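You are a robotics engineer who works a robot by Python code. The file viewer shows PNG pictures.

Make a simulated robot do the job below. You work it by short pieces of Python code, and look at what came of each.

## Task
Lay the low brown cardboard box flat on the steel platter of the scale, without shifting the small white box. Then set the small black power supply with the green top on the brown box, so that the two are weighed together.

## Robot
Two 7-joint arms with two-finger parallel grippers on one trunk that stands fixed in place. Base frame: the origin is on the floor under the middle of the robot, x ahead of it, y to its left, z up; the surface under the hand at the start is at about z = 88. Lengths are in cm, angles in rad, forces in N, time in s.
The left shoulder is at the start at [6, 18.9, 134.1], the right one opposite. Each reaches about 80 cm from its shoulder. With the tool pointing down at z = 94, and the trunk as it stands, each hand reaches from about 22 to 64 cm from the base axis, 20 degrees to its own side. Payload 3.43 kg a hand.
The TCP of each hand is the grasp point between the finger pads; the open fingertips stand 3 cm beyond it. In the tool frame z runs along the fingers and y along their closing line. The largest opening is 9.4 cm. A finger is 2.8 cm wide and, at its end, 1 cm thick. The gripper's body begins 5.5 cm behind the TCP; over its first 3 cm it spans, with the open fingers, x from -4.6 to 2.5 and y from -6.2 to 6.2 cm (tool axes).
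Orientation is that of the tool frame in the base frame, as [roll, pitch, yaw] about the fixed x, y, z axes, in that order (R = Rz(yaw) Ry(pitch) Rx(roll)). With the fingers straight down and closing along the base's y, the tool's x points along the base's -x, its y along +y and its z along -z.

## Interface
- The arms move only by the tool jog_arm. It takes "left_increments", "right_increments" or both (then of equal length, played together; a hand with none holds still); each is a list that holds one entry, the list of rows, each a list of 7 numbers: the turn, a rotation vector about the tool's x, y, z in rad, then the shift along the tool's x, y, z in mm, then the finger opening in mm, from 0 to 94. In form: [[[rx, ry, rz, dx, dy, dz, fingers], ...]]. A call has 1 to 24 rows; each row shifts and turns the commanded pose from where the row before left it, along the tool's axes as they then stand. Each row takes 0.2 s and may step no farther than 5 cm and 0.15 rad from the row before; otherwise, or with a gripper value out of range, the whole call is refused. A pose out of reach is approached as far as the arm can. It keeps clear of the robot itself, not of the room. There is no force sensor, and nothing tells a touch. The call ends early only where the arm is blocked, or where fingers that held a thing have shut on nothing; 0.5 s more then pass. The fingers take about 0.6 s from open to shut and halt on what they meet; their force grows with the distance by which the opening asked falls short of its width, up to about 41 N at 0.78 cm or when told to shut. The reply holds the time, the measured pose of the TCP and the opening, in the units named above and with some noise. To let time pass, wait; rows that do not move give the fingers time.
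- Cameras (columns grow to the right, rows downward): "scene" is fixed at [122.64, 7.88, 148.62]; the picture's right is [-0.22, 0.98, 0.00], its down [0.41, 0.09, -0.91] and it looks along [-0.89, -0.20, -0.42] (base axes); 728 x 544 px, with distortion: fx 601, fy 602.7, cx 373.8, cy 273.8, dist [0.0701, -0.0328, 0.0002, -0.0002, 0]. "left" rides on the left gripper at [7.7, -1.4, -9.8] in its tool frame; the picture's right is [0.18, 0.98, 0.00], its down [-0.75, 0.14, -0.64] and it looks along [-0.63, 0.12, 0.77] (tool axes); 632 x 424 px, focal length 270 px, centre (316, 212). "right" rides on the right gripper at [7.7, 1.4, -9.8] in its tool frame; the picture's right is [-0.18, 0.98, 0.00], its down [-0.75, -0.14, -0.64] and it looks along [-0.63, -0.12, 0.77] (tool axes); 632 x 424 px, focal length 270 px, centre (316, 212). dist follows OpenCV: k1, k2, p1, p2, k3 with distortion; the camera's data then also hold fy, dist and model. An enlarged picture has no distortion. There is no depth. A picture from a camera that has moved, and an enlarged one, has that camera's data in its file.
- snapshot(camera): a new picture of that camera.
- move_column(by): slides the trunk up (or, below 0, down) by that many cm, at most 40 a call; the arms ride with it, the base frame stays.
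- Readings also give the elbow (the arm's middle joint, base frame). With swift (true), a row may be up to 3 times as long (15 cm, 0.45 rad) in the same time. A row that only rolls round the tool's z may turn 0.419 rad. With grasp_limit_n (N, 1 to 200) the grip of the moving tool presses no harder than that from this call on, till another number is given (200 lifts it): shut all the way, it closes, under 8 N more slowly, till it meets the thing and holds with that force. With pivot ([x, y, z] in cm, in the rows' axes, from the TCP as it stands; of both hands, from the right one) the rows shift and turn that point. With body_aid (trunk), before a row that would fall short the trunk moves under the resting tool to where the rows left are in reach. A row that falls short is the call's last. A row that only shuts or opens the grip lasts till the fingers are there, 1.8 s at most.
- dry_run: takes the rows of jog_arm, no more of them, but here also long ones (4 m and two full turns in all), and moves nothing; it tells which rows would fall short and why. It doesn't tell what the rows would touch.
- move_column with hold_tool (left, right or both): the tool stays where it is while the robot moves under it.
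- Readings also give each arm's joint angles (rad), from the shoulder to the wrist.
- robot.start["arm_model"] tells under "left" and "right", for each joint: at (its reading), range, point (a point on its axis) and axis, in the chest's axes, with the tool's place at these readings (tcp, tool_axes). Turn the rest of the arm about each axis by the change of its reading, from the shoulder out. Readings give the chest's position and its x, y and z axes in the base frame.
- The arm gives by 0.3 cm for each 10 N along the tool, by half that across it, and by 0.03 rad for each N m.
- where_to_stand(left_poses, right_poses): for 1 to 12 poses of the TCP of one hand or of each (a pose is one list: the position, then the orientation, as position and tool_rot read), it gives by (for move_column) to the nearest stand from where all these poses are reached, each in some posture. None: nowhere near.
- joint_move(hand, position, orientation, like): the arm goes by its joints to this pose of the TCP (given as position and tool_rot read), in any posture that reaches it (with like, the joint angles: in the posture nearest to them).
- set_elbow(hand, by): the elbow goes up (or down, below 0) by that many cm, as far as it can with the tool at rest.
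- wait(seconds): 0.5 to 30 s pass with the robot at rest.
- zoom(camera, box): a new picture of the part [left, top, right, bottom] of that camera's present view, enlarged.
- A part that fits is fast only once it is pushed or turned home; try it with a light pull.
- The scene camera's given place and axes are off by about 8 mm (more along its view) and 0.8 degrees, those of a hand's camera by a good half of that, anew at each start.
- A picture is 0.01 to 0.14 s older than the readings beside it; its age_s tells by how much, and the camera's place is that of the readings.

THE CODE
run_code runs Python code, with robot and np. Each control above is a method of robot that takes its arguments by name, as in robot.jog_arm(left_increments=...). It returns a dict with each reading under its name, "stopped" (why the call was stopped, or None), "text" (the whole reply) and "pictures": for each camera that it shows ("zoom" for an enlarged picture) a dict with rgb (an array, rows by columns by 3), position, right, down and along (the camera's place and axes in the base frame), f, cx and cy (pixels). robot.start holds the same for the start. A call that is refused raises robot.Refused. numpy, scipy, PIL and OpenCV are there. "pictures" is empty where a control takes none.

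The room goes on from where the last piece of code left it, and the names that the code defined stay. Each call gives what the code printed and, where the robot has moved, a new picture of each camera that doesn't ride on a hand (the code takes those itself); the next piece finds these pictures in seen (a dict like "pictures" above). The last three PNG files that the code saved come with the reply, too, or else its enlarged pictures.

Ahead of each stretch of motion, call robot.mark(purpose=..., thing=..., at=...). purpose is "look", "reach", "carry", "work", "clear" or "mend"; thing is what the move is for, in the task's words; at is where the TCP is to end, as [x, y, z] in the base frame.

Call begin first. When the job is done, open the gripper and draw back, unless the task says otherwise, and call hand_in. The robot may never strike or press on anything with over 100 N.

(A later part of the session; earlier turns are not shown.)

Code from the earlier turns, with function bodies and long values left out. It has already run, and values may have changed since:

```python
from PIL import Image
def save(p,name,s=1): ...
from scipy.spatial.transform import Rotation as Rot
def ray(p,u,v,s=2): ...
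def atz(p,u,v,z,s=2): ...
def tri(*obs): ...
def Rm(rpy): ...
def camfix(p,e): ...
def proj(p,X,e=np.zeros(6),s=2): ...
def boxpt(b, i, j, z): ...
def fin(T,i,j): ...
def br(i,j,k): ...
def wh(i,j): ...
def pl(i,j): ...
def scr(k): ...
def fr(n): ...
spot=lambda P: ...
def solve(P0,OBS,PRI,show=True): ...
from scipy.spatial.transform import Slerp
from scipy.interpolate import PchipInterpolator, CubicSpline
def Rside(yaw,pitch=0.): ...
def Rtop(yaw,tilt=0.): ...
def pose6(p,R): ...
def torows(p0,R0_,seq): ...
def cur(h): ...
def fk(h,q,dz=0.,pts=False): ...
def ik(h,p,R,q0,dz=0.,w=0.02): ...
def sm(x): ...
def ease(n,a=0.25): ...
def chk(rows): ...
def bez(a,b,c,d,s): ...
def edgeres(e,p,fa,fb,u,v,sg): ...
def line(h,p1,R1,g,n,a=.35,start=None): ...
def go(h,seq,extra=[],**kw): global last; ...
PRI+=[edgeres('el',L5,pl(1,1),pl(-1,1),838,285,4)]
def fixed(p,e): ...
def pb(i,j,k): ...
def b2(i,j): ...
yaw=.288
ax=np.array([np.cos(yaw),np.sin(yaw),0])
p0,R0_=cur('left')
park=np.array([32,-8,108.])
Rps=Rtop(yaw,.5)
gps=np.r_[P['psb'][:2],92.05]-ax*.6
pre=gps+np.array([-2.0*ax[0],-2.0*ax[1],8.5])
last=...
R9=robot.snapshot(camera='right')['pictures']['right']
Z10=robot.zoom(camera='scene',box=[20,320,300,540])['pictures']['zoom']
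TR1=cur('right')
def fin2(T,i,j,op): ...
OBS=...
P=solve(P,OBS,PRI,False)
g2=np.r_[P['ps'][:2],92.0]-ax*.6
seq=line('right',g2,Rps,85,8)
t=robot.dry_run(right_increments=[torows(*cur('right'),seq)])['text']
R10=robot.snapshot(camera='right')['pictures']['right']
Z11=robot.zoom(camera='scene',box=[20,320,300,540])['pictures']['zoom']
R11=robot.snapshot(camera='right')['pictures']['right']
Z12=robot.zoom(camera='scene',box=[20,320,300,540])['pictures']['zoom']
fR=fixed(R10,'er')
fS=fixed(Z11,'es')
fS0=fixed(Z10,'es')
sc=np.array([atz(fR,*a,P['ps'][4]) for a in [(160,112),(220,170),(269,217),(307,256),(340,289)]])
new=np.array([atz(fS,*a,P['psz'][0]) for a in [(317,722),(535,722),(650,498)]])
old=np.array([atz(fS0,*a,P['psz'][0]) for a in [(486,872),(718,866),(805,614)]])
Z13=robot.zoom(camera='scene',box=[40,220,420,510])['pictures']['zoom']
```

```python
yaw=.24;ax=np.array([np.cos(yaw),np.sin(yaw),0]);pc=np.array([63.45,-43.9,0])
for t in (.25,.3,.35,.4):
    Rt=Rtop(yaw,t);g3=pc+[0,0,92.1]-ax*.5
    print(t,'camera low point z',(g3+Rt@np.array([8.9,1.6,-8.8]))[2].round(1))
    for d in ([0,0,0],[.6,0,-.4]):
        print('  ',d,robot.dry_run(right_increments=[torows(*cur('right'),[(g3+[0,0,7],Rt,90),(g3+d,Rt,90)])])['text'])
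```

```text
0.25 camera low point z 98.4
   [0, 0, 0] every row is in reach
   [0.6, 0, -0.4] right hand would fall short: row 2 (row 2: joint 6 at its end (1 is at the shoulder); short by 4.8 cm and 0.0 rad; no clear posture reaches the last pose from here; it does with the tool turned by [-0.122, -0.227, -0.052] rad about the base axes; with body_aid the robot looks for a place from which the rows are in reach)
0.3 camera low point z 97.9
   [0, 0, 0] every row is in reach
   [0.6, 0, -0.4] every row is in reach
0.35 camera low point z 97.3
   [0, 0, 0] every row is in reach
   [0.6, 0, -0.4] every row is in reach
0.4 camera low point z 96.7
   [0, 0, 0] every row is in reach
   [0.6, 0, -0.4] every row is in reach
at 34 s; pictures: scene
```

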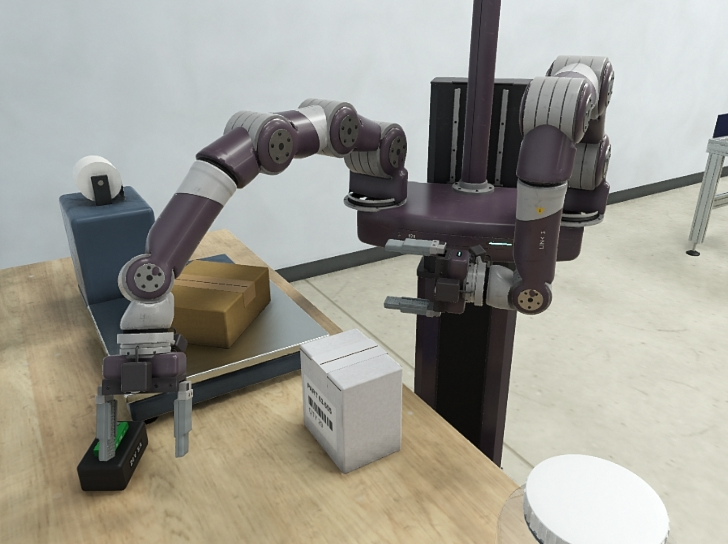

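```python
Rps=Rtop(yaw,.35);g3=pc+[0,0,92.05]-ax*.5
robot.mark(purpose='mend',thing='small black power supply with the green top',at=[float(a) for a in g3])
p0,R0_=cur('right');hv=g3+[0,0,5.6]-ax*.6;sl=Slerp([0,1],Rot.from_matrix([R0_,Rps]))
go('right',[(bez(p0,p0+[-.3,-.3,2.6],hv+[0,1.0,2.2],hv,s),sl(min(s,1)).as_matrix(),90) for s in ease(8,.3)])
R12=robot.snapshot(camera='right')['pictures']['right'];save(R12,'r12.png',2)
Z14=robot.zoom(camera='scene',box=[0,310,280,530])['pictures']['zoom'];save(Z14,'z14.png',2)
for k in range(-2,3): print(proj(R12,pc+ax*1.21*k+[0,0,93.57],P['er']))
```

```text
8 rows; max turn 0.027 max step 19.7
{'stopped': None, 't': 35.8, 'right_position': [62.41, -44.0, 97.47], 'right_tool_rot': [3.141, 0.351, -2.898], 'right_opening': 9.02, 'right_joint angles': [0.497, 1.26, 0.065, 0.812, 0.34, 0.77, -0.96], 'right_elbow': [33.6, -33.78, 128.62], "right joints allow a turn about the tool's z of": [3.84, -2.094], 'chest position': [0.21, -0.25, 123.26]}
[608.65 242.46]
[617.81 276.61]
[625.77 306.32]
[632.77 332.41]
[638.96 355.49]
at 36 s; pictures: scene, r12.png, z14.png
```

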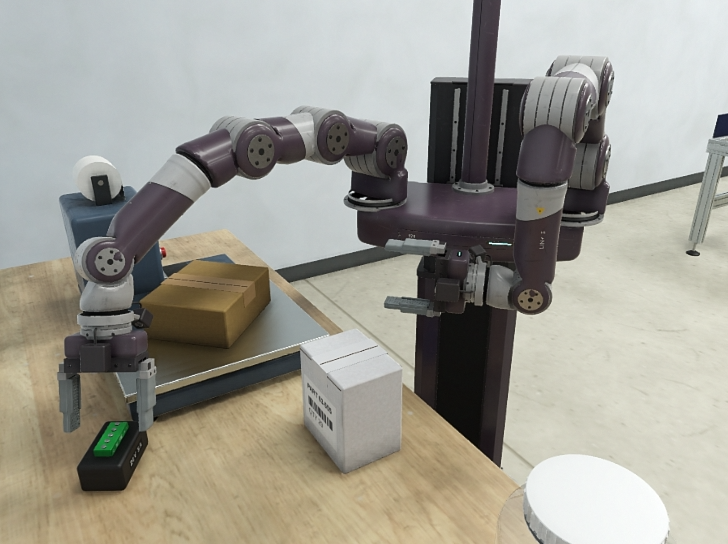

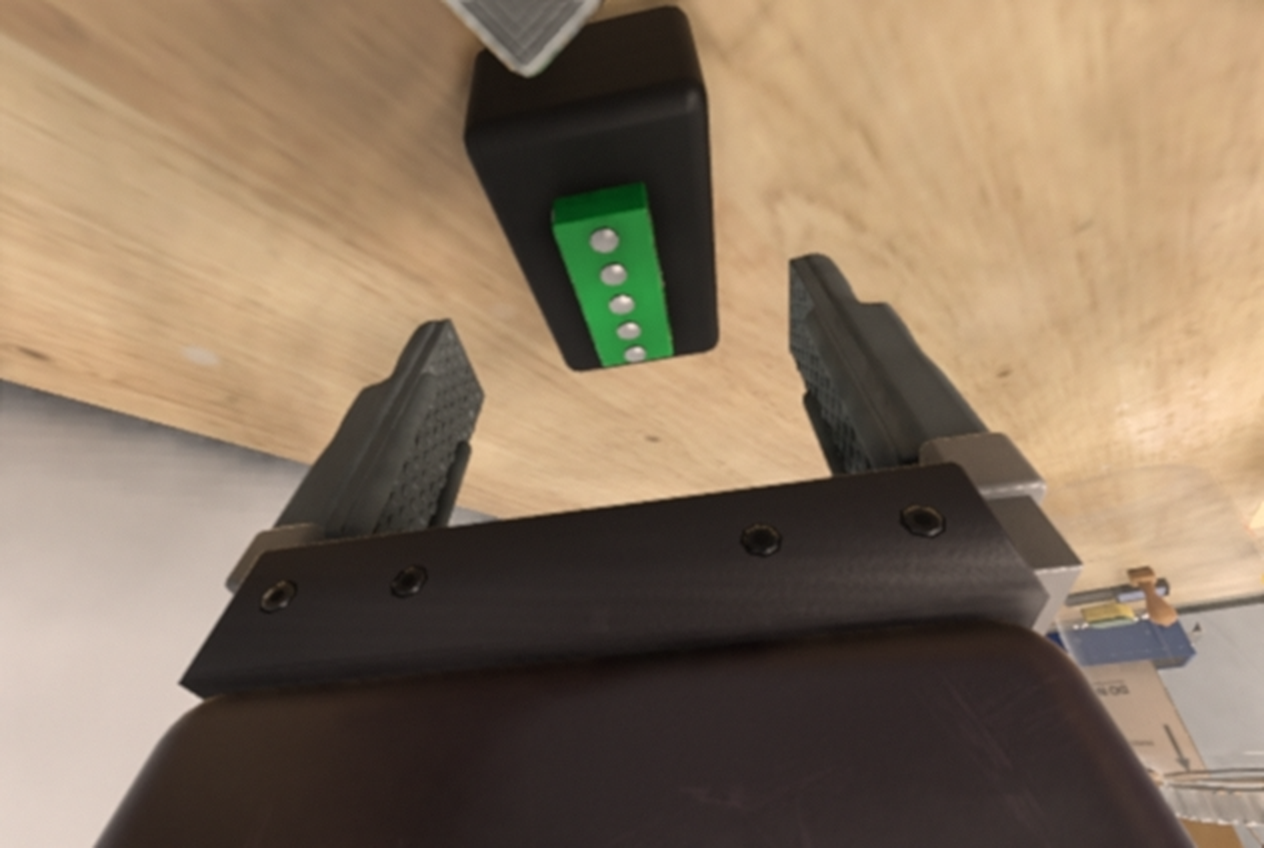

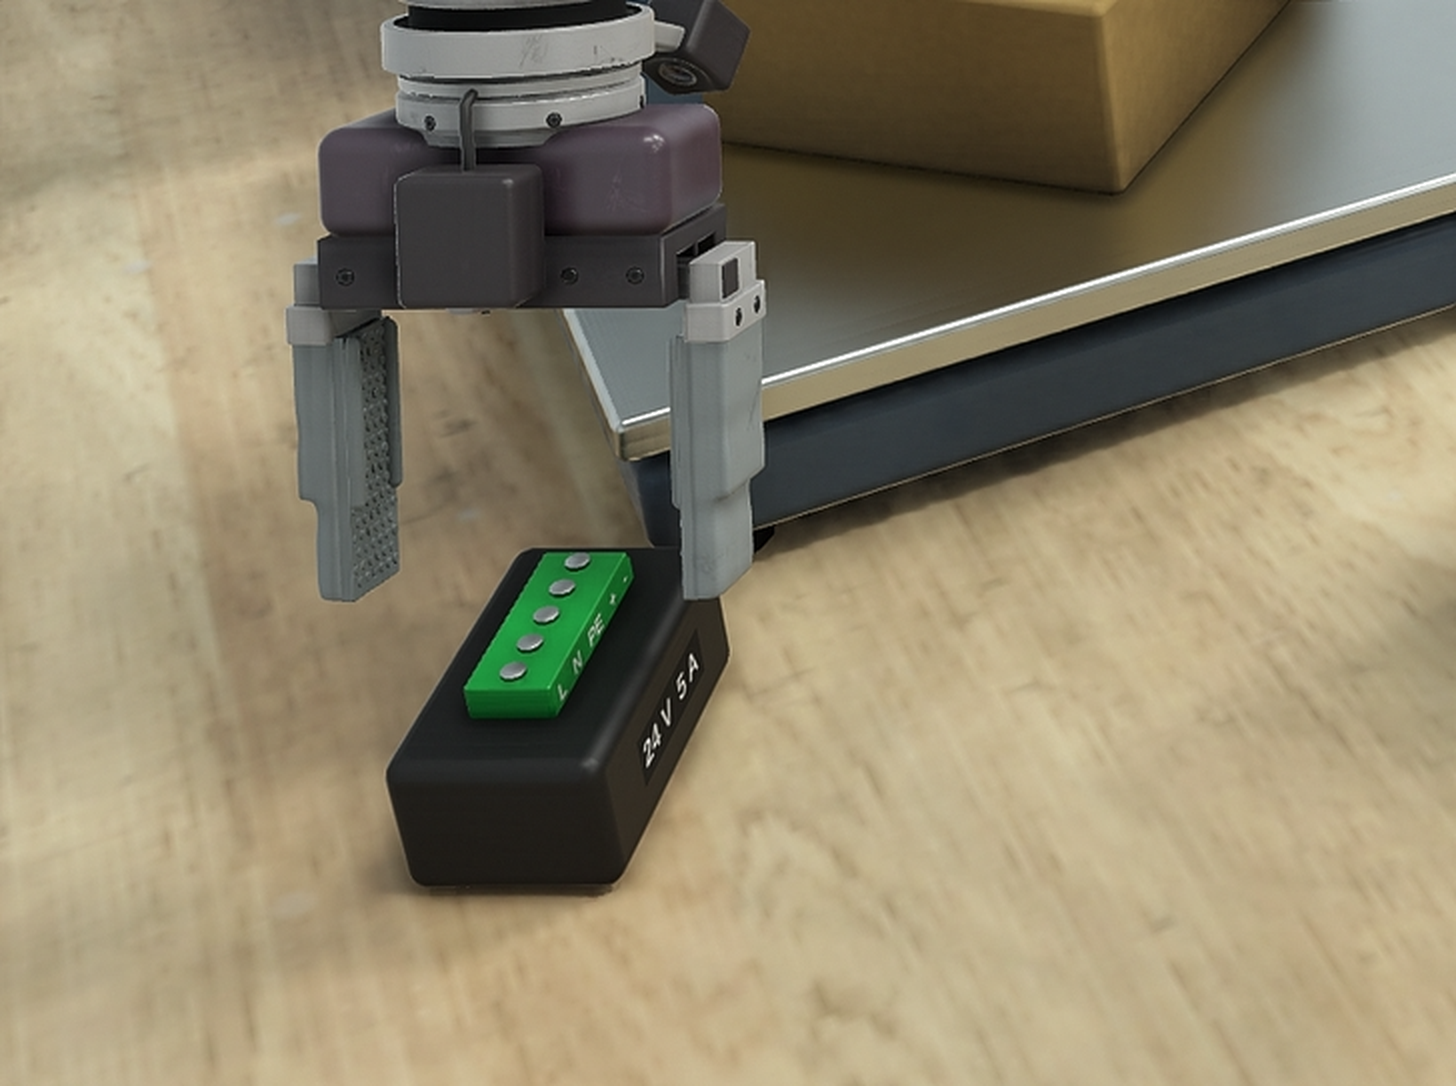

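```python
g3=np.array([63.42,-43.98,92.05])-ax*.5
robot.mark(purpose='reach',thing='small black power supply with the green top',at=[float(a) for a in g3])
go('right',line('right',g3,Rps,90,7))
if last['stopped'] is None and np.linalg.norm(cur('right')[0]-g3)<.7:
    go('right',[],extra=[[0,0,0,0,0,0,0]])
TGR=cur('right')
R13=robot.snapshot(camera='right')['pictures']['right'];save(R13,'r13.png',2)
Z15=robot.zoom(camera='scene',box=[0,310,280,530])['pictures']['zoom'];save(Z15,'z15.png',2)
```

```text
7 rows; max turn 0.001 max step 11.8
{'stopped': None, 't': 37.6, 'right_position': [62.83, -44.33, 92.22], 'right_tool_rot': [3.137, 0.349, -2.908], 'right_opening': 9.02, 'right_joint angles': [0.497, 1.454, 0.023, 0.653, 0.335, 0.777, -0.944], 'right_elbow': [33.72, -33.94, 123.28], "right joints allow a turn about the tool's z of": [3.84, -2.094], 'chest position': [0.21, -0.26, 123.26]}
1 rows; max turn 0.000 max step 0.0
{'stopped': None, 't': 38.6, 'right_position': [62.86, -44.35, 92.19], 'right_tool_rot': [3.14, 0.348, -2.906], 'right_opening': 6.4, 'right_joint angles': [0.496, 1.454, 0.023, 0.651, 0.332, 0.777, -0.942], 'right_elbow': [34.25, -34.17, 123.19], "right joints allow a turn about the tool's z of": [3.84, -2.094], 'chest position': [0.23, -0.27, 123.26]}
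at 39 s; pictures: scene, r13.png, z15.png
```

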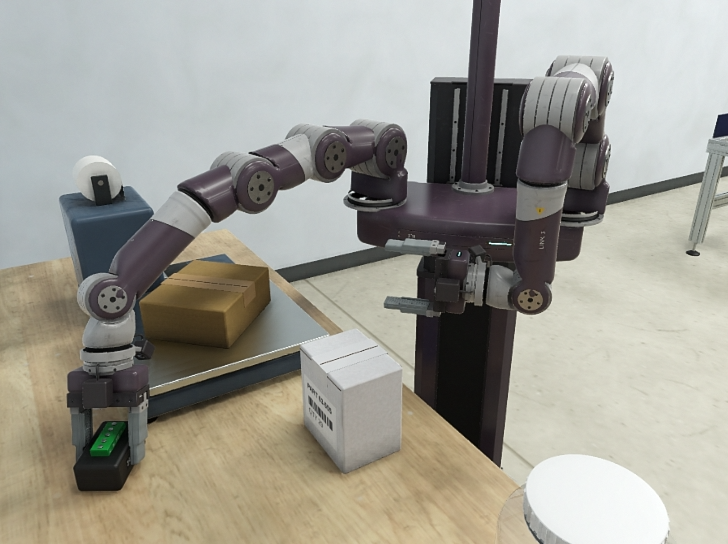

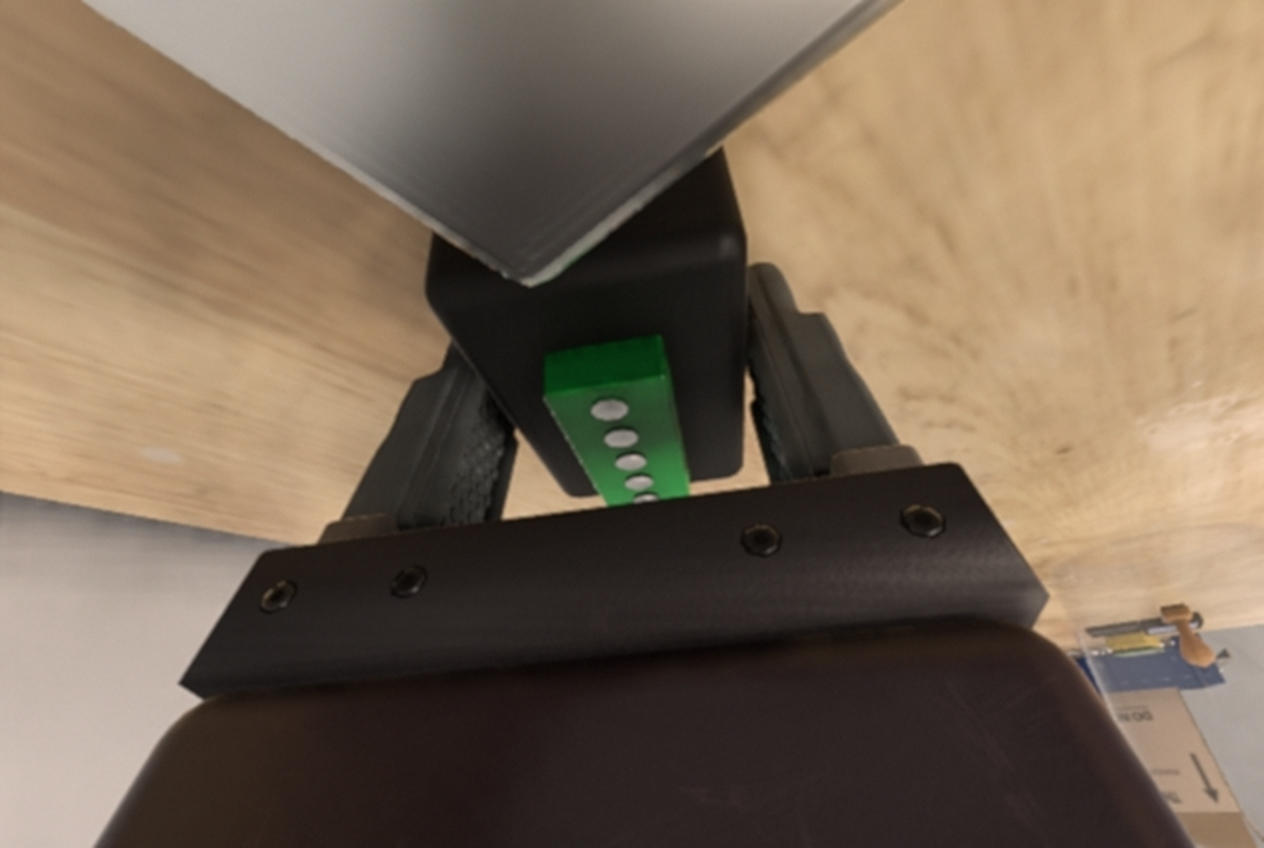

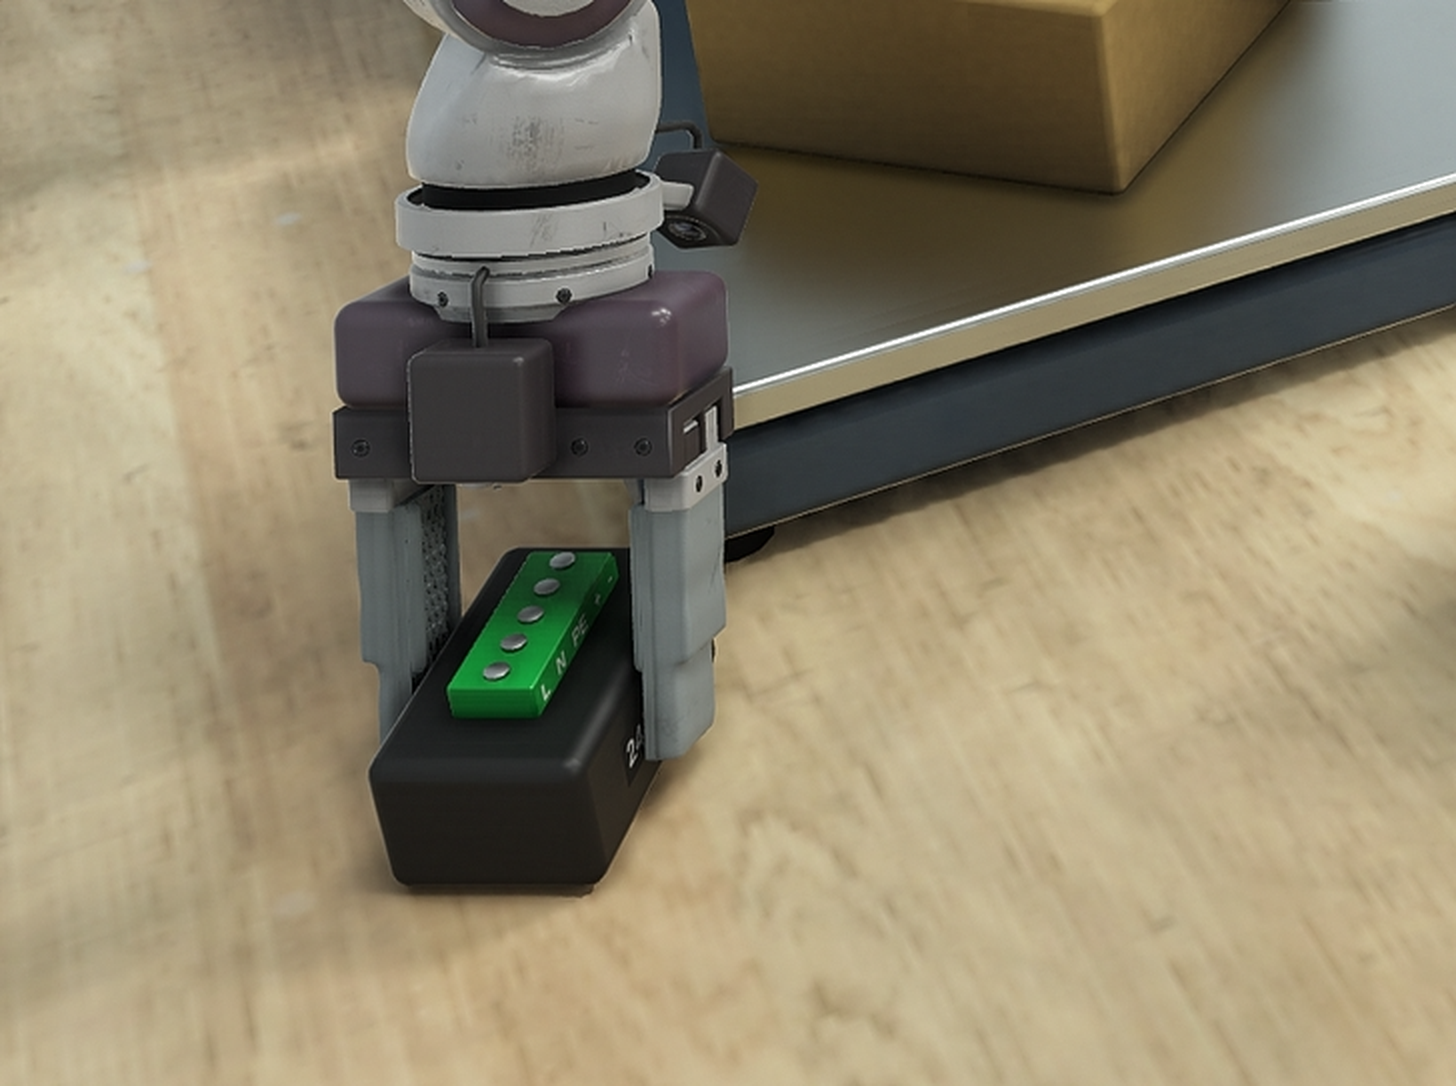

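```python
Z16=robot.zoom(camera='scene',box=[55,405,175,497])['pictures']['zoom'];save(Z16,'z16.png',2)
ZR16=robot.zoom(camera='right',box=[180,100,460,280])['pictures']['zoom']
Image.fromarray((255*(ZR16['rgb']/255.)**.55).astype(np.uint8)).resize((1264,848),Image.LANCZOS).save('zr16.png')
```

```text
at 39 s; pictures: z16.png, zr16.png
```

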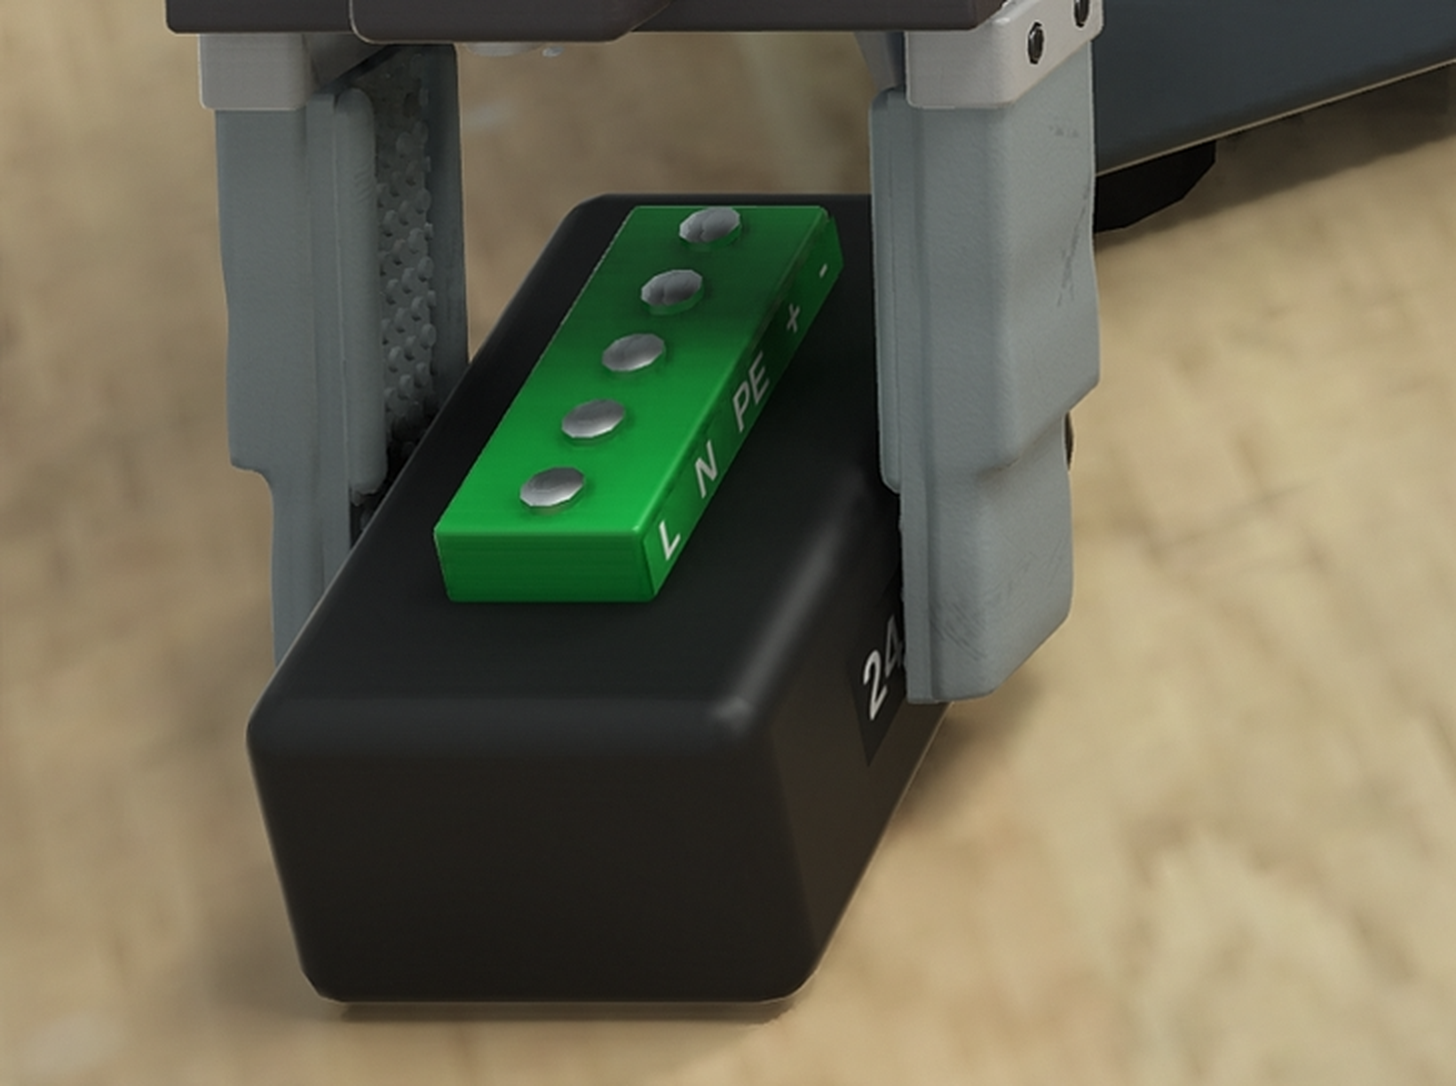

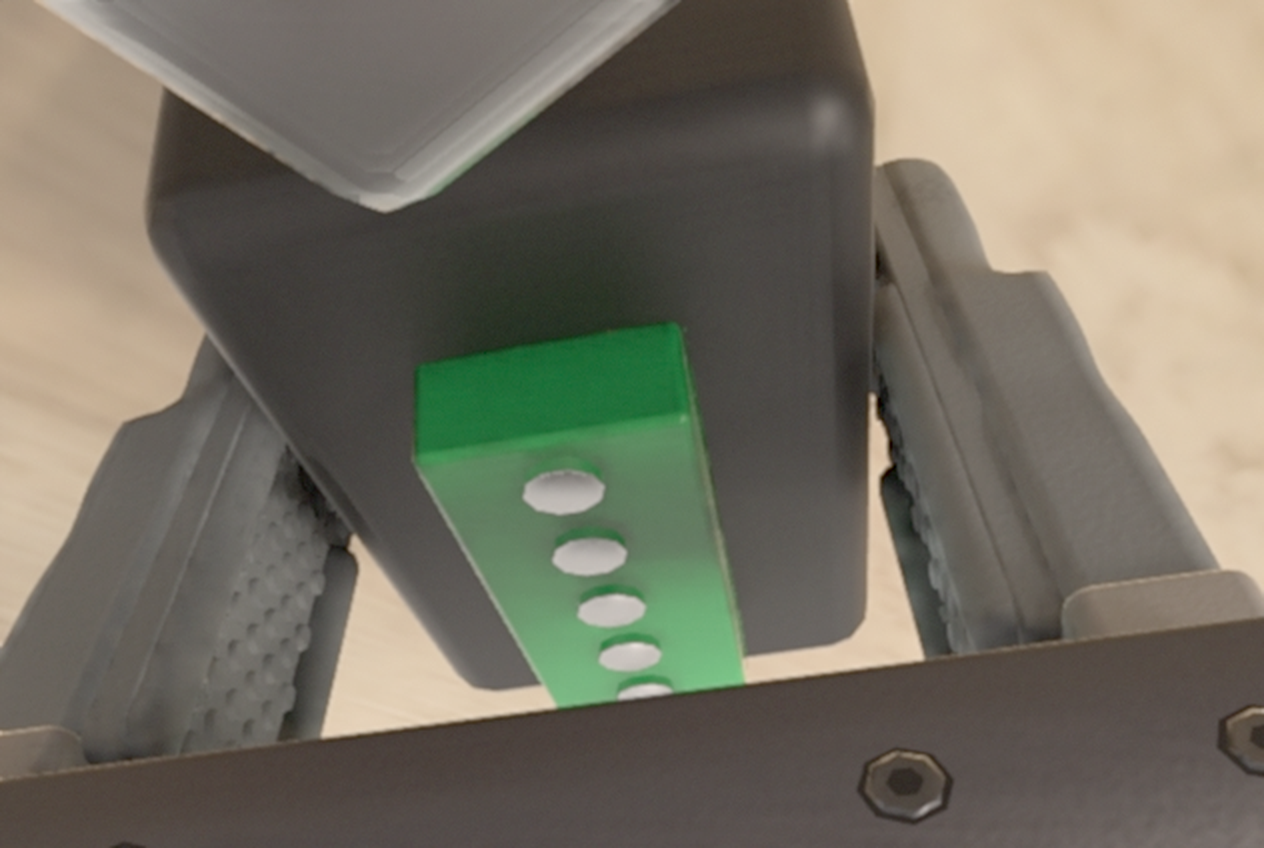

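```python
dzp=P['b2z'][0]-P['tz'][0];print(dzp)
place=np.r_[P['b2'][:2],TGR[0][2]+dzp]-[.5,0,0]
robot.mark(purpose='carry',thing='small black power supply with the green top',at=[float(a) for a in place])
go('right',line('right',TGR[0]+[0,0,3.0],TGR[1],0,4))
R14=robot.snapshot(camera='right')['pictures']['right'];save(R14,'r14.png',2)
Z17=robot.zoom(camera='scene',box=[0,310,280,530])['pictures']['zoom'];save(Z17,'z17.png',2)
```

```text
14.379404599032839
4 rows; max turn 0.000 max step 11.1
{'stopped': None, 't': 39.7, 'right_position': [62.73, -44.19, 95.11], 'right_tool_rot': [3.141, 0.346, -2.906], 'right_opening': 6.4, 'right_joint angles': [0.494, 1.347, 0.049, 0.733, 0.33, 0.775, -0.941], 'right_elbow': [33.69, -33.89, 126.4], "right joints allow a turn about the tool's z of": [3.84, -2.094], 'chest position': [0.24, -0.27, 123.26]}
at 40 s; pictures: scene, r14.png, z17.png
```

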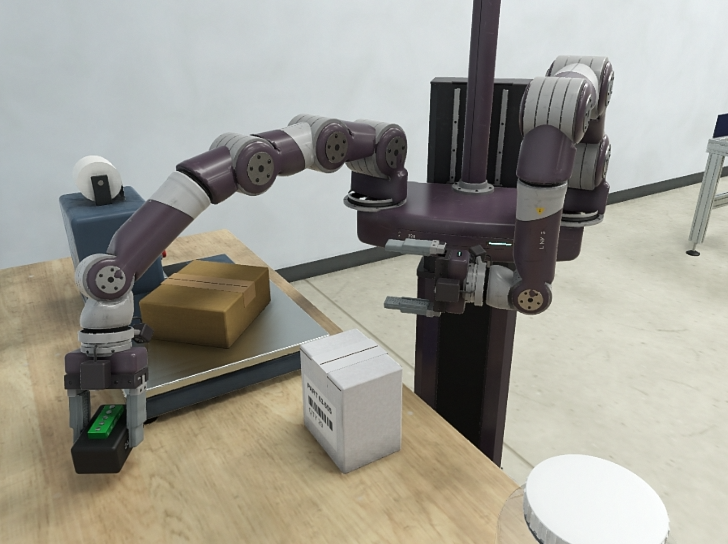

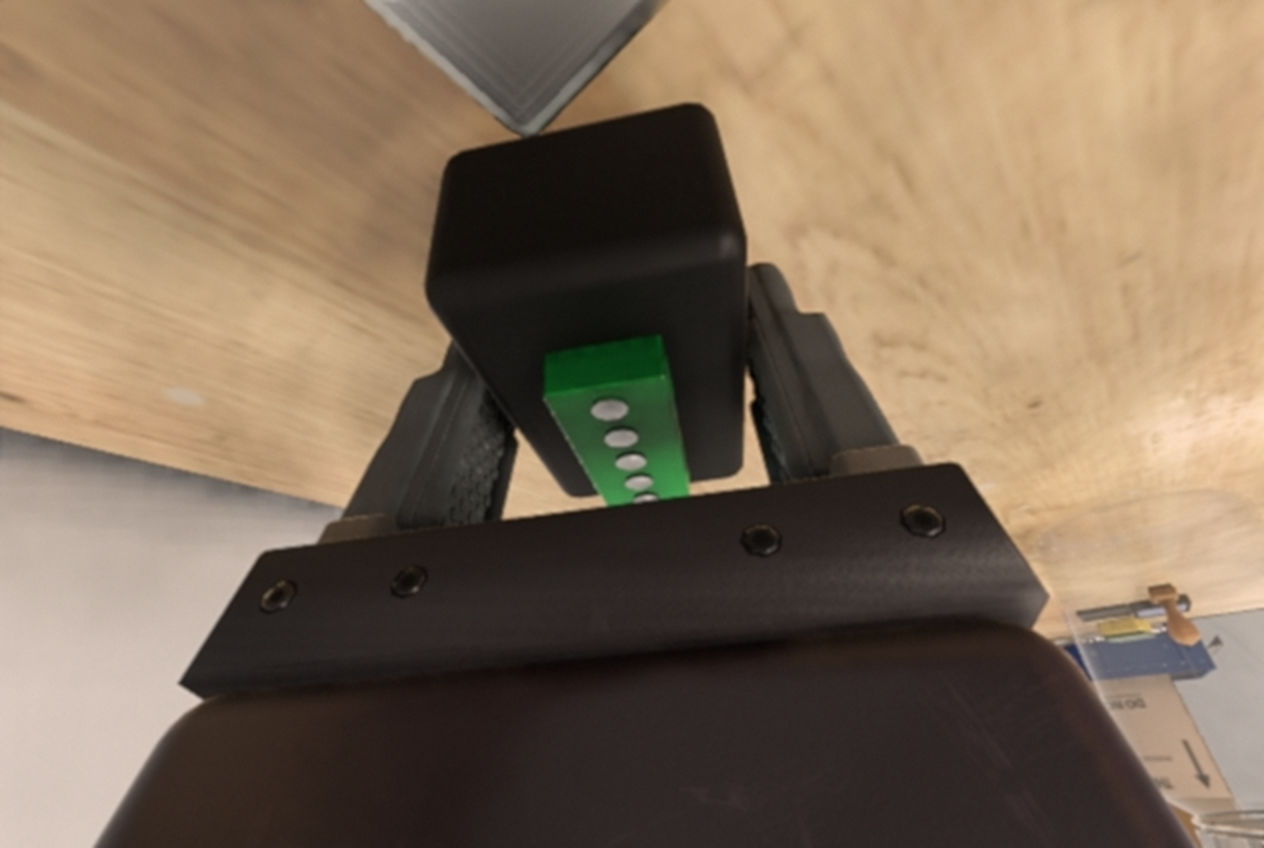

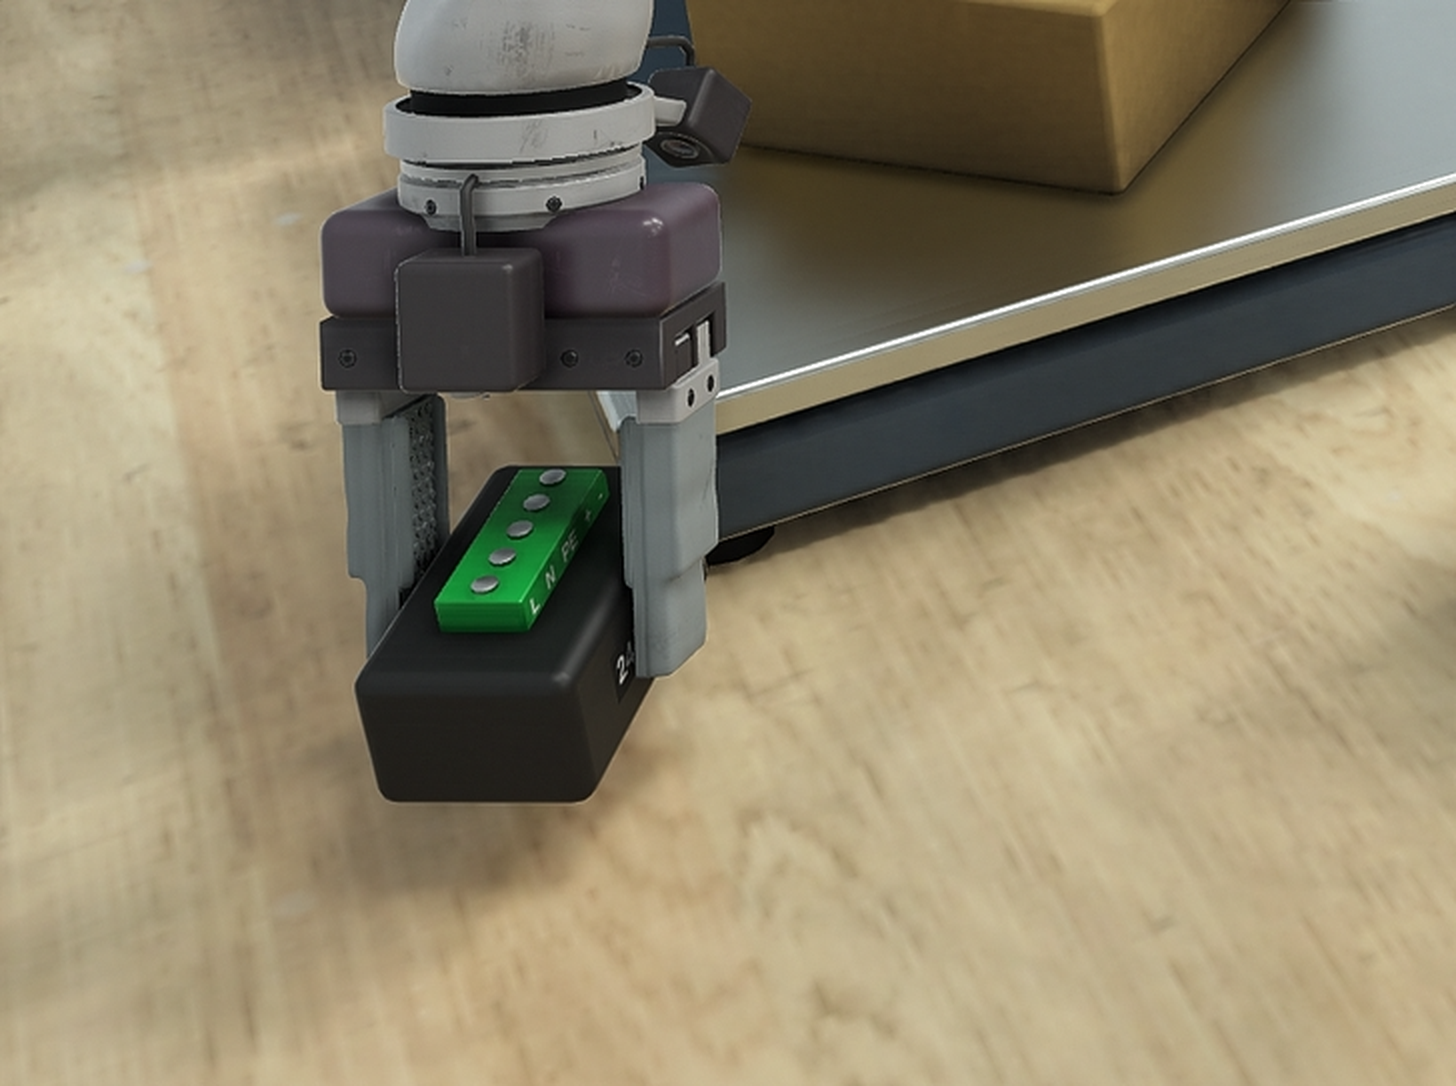

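```python
p0,R0_=cur('right');Rpl=Rtop(0.,.348);hv=place+[0,0,2.0];sl=Slerp([0,1],Rot.from_matrix([R0_,Rpl]))
W=np.array([p0,p0+[0,0,3.5],p0+[-.3,0,7],[60,-44.3,107.5],[54,-44.3,110.8],[46,-44.4,111.5],[37,-44.5,111.3],hv+[1.5,0,1.6],hv])
d=np.r_[0,np.cumsum(np.linalg.norm(np.diff(W,axis=0),axis=1))];sp=PchipInterpolator(d/d[-1],W)
seq=[(sp(min(s,1)),sl(sm((s-.2)/.7)).as_matrix(),0) for s in ease(20,.3)]
for p,R,g in seq:print(p)
t=robot.dry_run(right_increments=[torows(p0,R0_,seq+[(place,Rpl,0),(place+[0,0,12],Rpl,90)])])['text'];print(t)
if 'every row' in t:
    go('right',seq)
    R15=robot.snapshot(camera='right')['pictures']['right'];save(R15,'r15.png',2)
    Z18=robot.zoom(camera='scene',box=[100,200,310,360])['pictures']['zoom'];save(Z18,'z18.png',2)
    L15=robot.snapshot(camera='left')['pictures']['left'];save(L15,'l15.png',2)
```

```text
[ 62.73 -44.19  95.37]
[ 62.73 -44.19  96.15]
[ 62.73 -44.19  97.45]
[ 62.72 -44.19  99.28]
[ 62.5  -44.19 101.62]
[ 61.78 -44.23 104.45]
[ 60.24 -44.3  107.21]
[ 58.   -44.3  109.16]
[ 54.99 -44.3  110.57]
[ 52.   -44.31 111.09]
[ 48.86 -44.36 111.4 ]
[ 45.7 -44.4 111.5]
[ 42.57 -44.45 111.47]
[ 39.44 -44.49 111.39]
[ 36.6  -44.5  111.27]
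[ 34.2  -44.5  110.83]
[ 32.54 -44.51 110.23]
[ 31.58 -44.51 109.46]
[ 31.08 -44.51 108.8 ]
[ 30.92 -44.51 108.57]
every row is in reach
20 rows; max turn 0.036 max step 33.2
{'stopped': None, 't': 44.3, 'right_position': [31.12, -44.69, 108.62], 'right_tool_rot': [-3.139, 0.35, -3.135], 'right_opening': 6.4, 'right_joint angles': [0.96, 0.101, 0.572, 1.92, 0.723, 0.44, -1.609], 'right_elbow': [14.33, -30.35, 149.4], "right joints allow a turn about the tool's z of": [4.712, -1.571], 'chest position': [0.25, -0.23, 123.25]}
at 44 s; pictures: scene, r15.png, z18.png, l15.png
```

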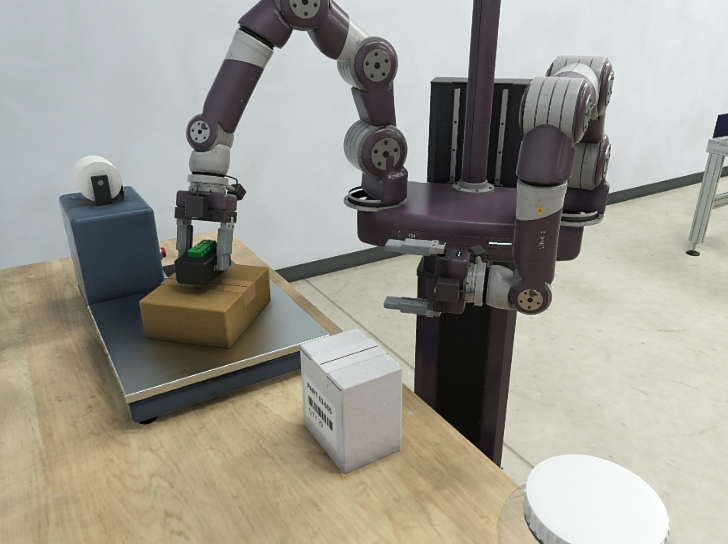

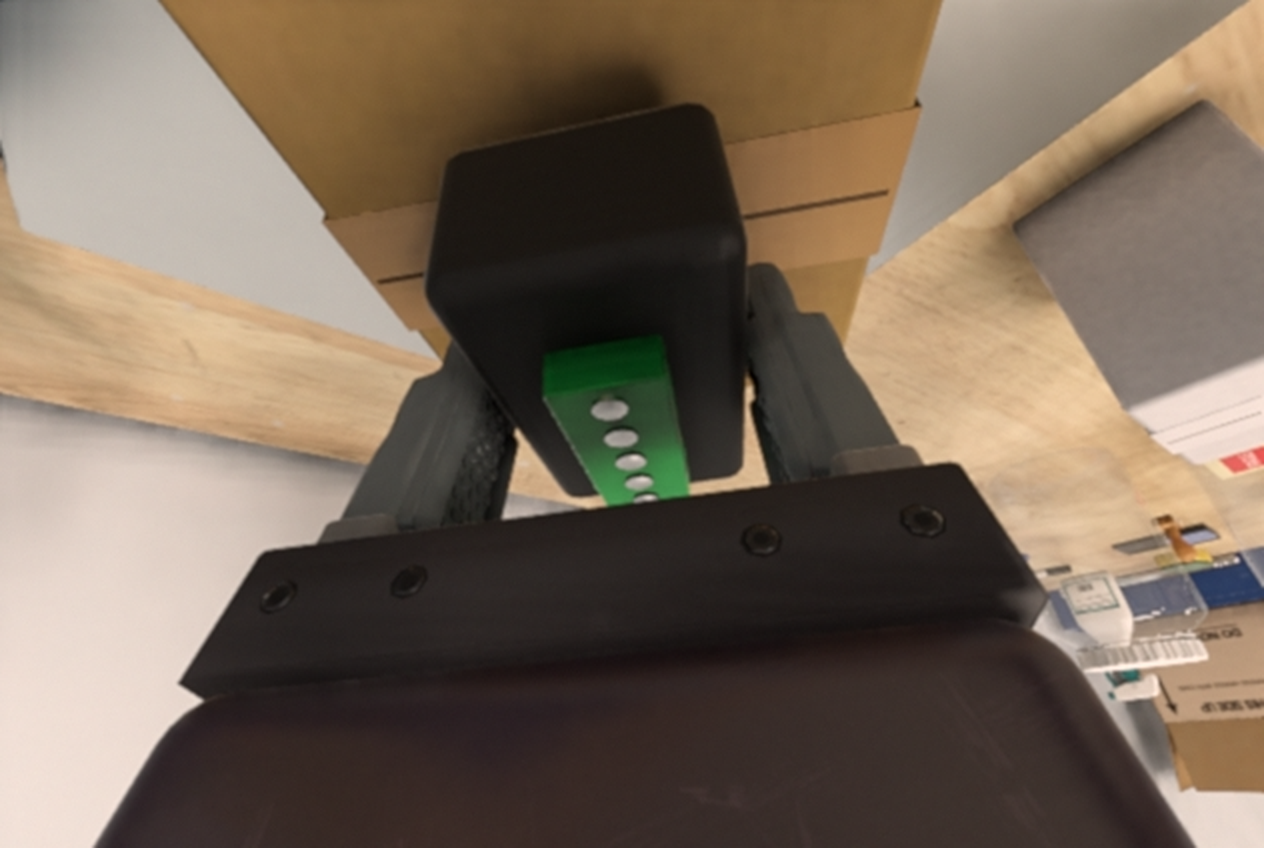

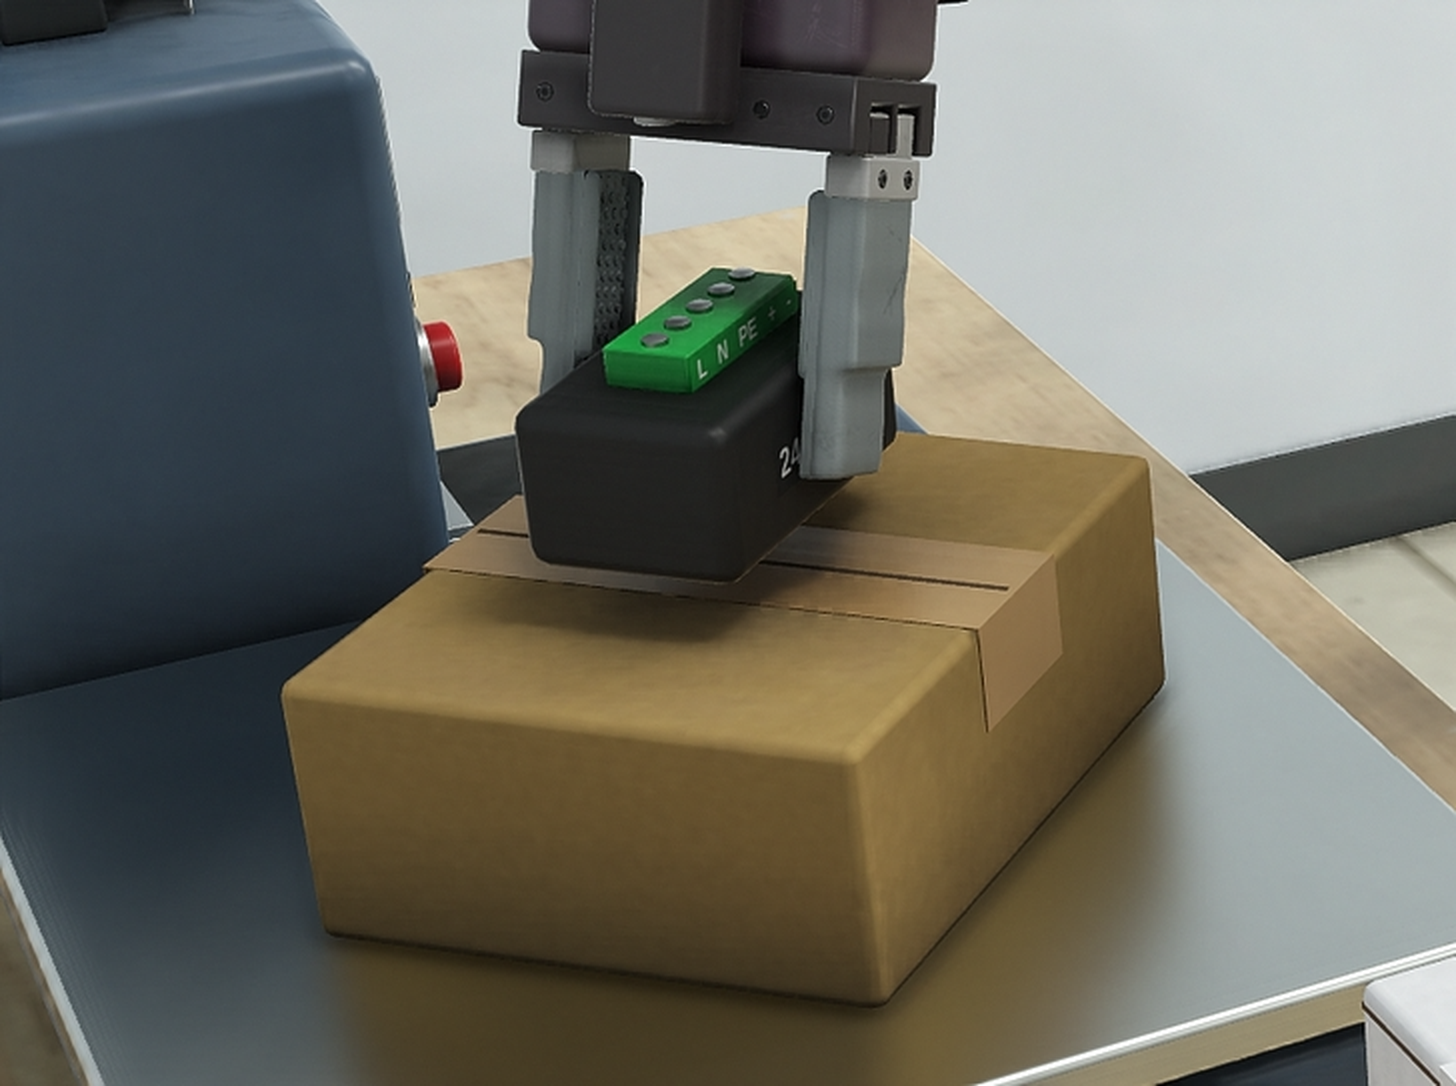

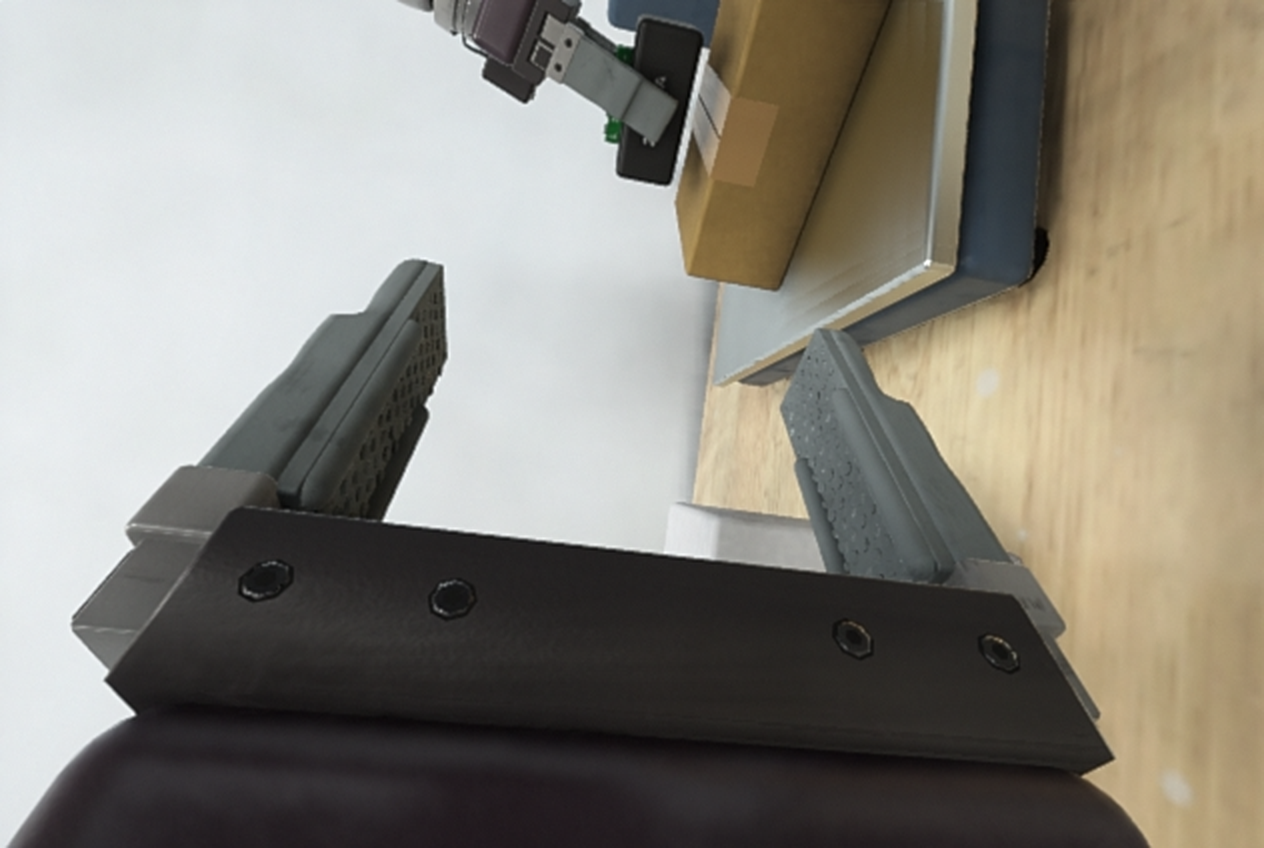

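```python
p0,R0_=cur('right')
go('right',line('right',np.r_[p0[:2],place[2]-.08],R0_,0,5))
Z19=robot.zoom(camera='scene',box=[140,225,270,322])['pictures']['zoom'];save(Z19,'z19.png',2)
ZL19=robot.zoom(camera='left',box=[270,0,430,110])['pictures']['zoom'];save(ZL19,'zl19.png',2)
```

```text
5 rows; max turn 0.000 max step 6.5
{'stopped': None, 't': 45.8, 'right_position': [31.05, -44.68, 106.93], 'right_tool_rot': [3.141, 0.349, -3.138], 'right_opening': 6.4, 'right_joint angles': [0.965, 0.143, 0.602, 1.906, 0.803, 0.403, -1.702], 'right_elbow': [14.81, -31.51, 148.44], "right joints allow a turn about the tool's z of": [4.887, -1.571], 'chest position': [0.13, -0.17, 123.38]}
at 46 s; pictures: scene, z19.png, zl19.png
```

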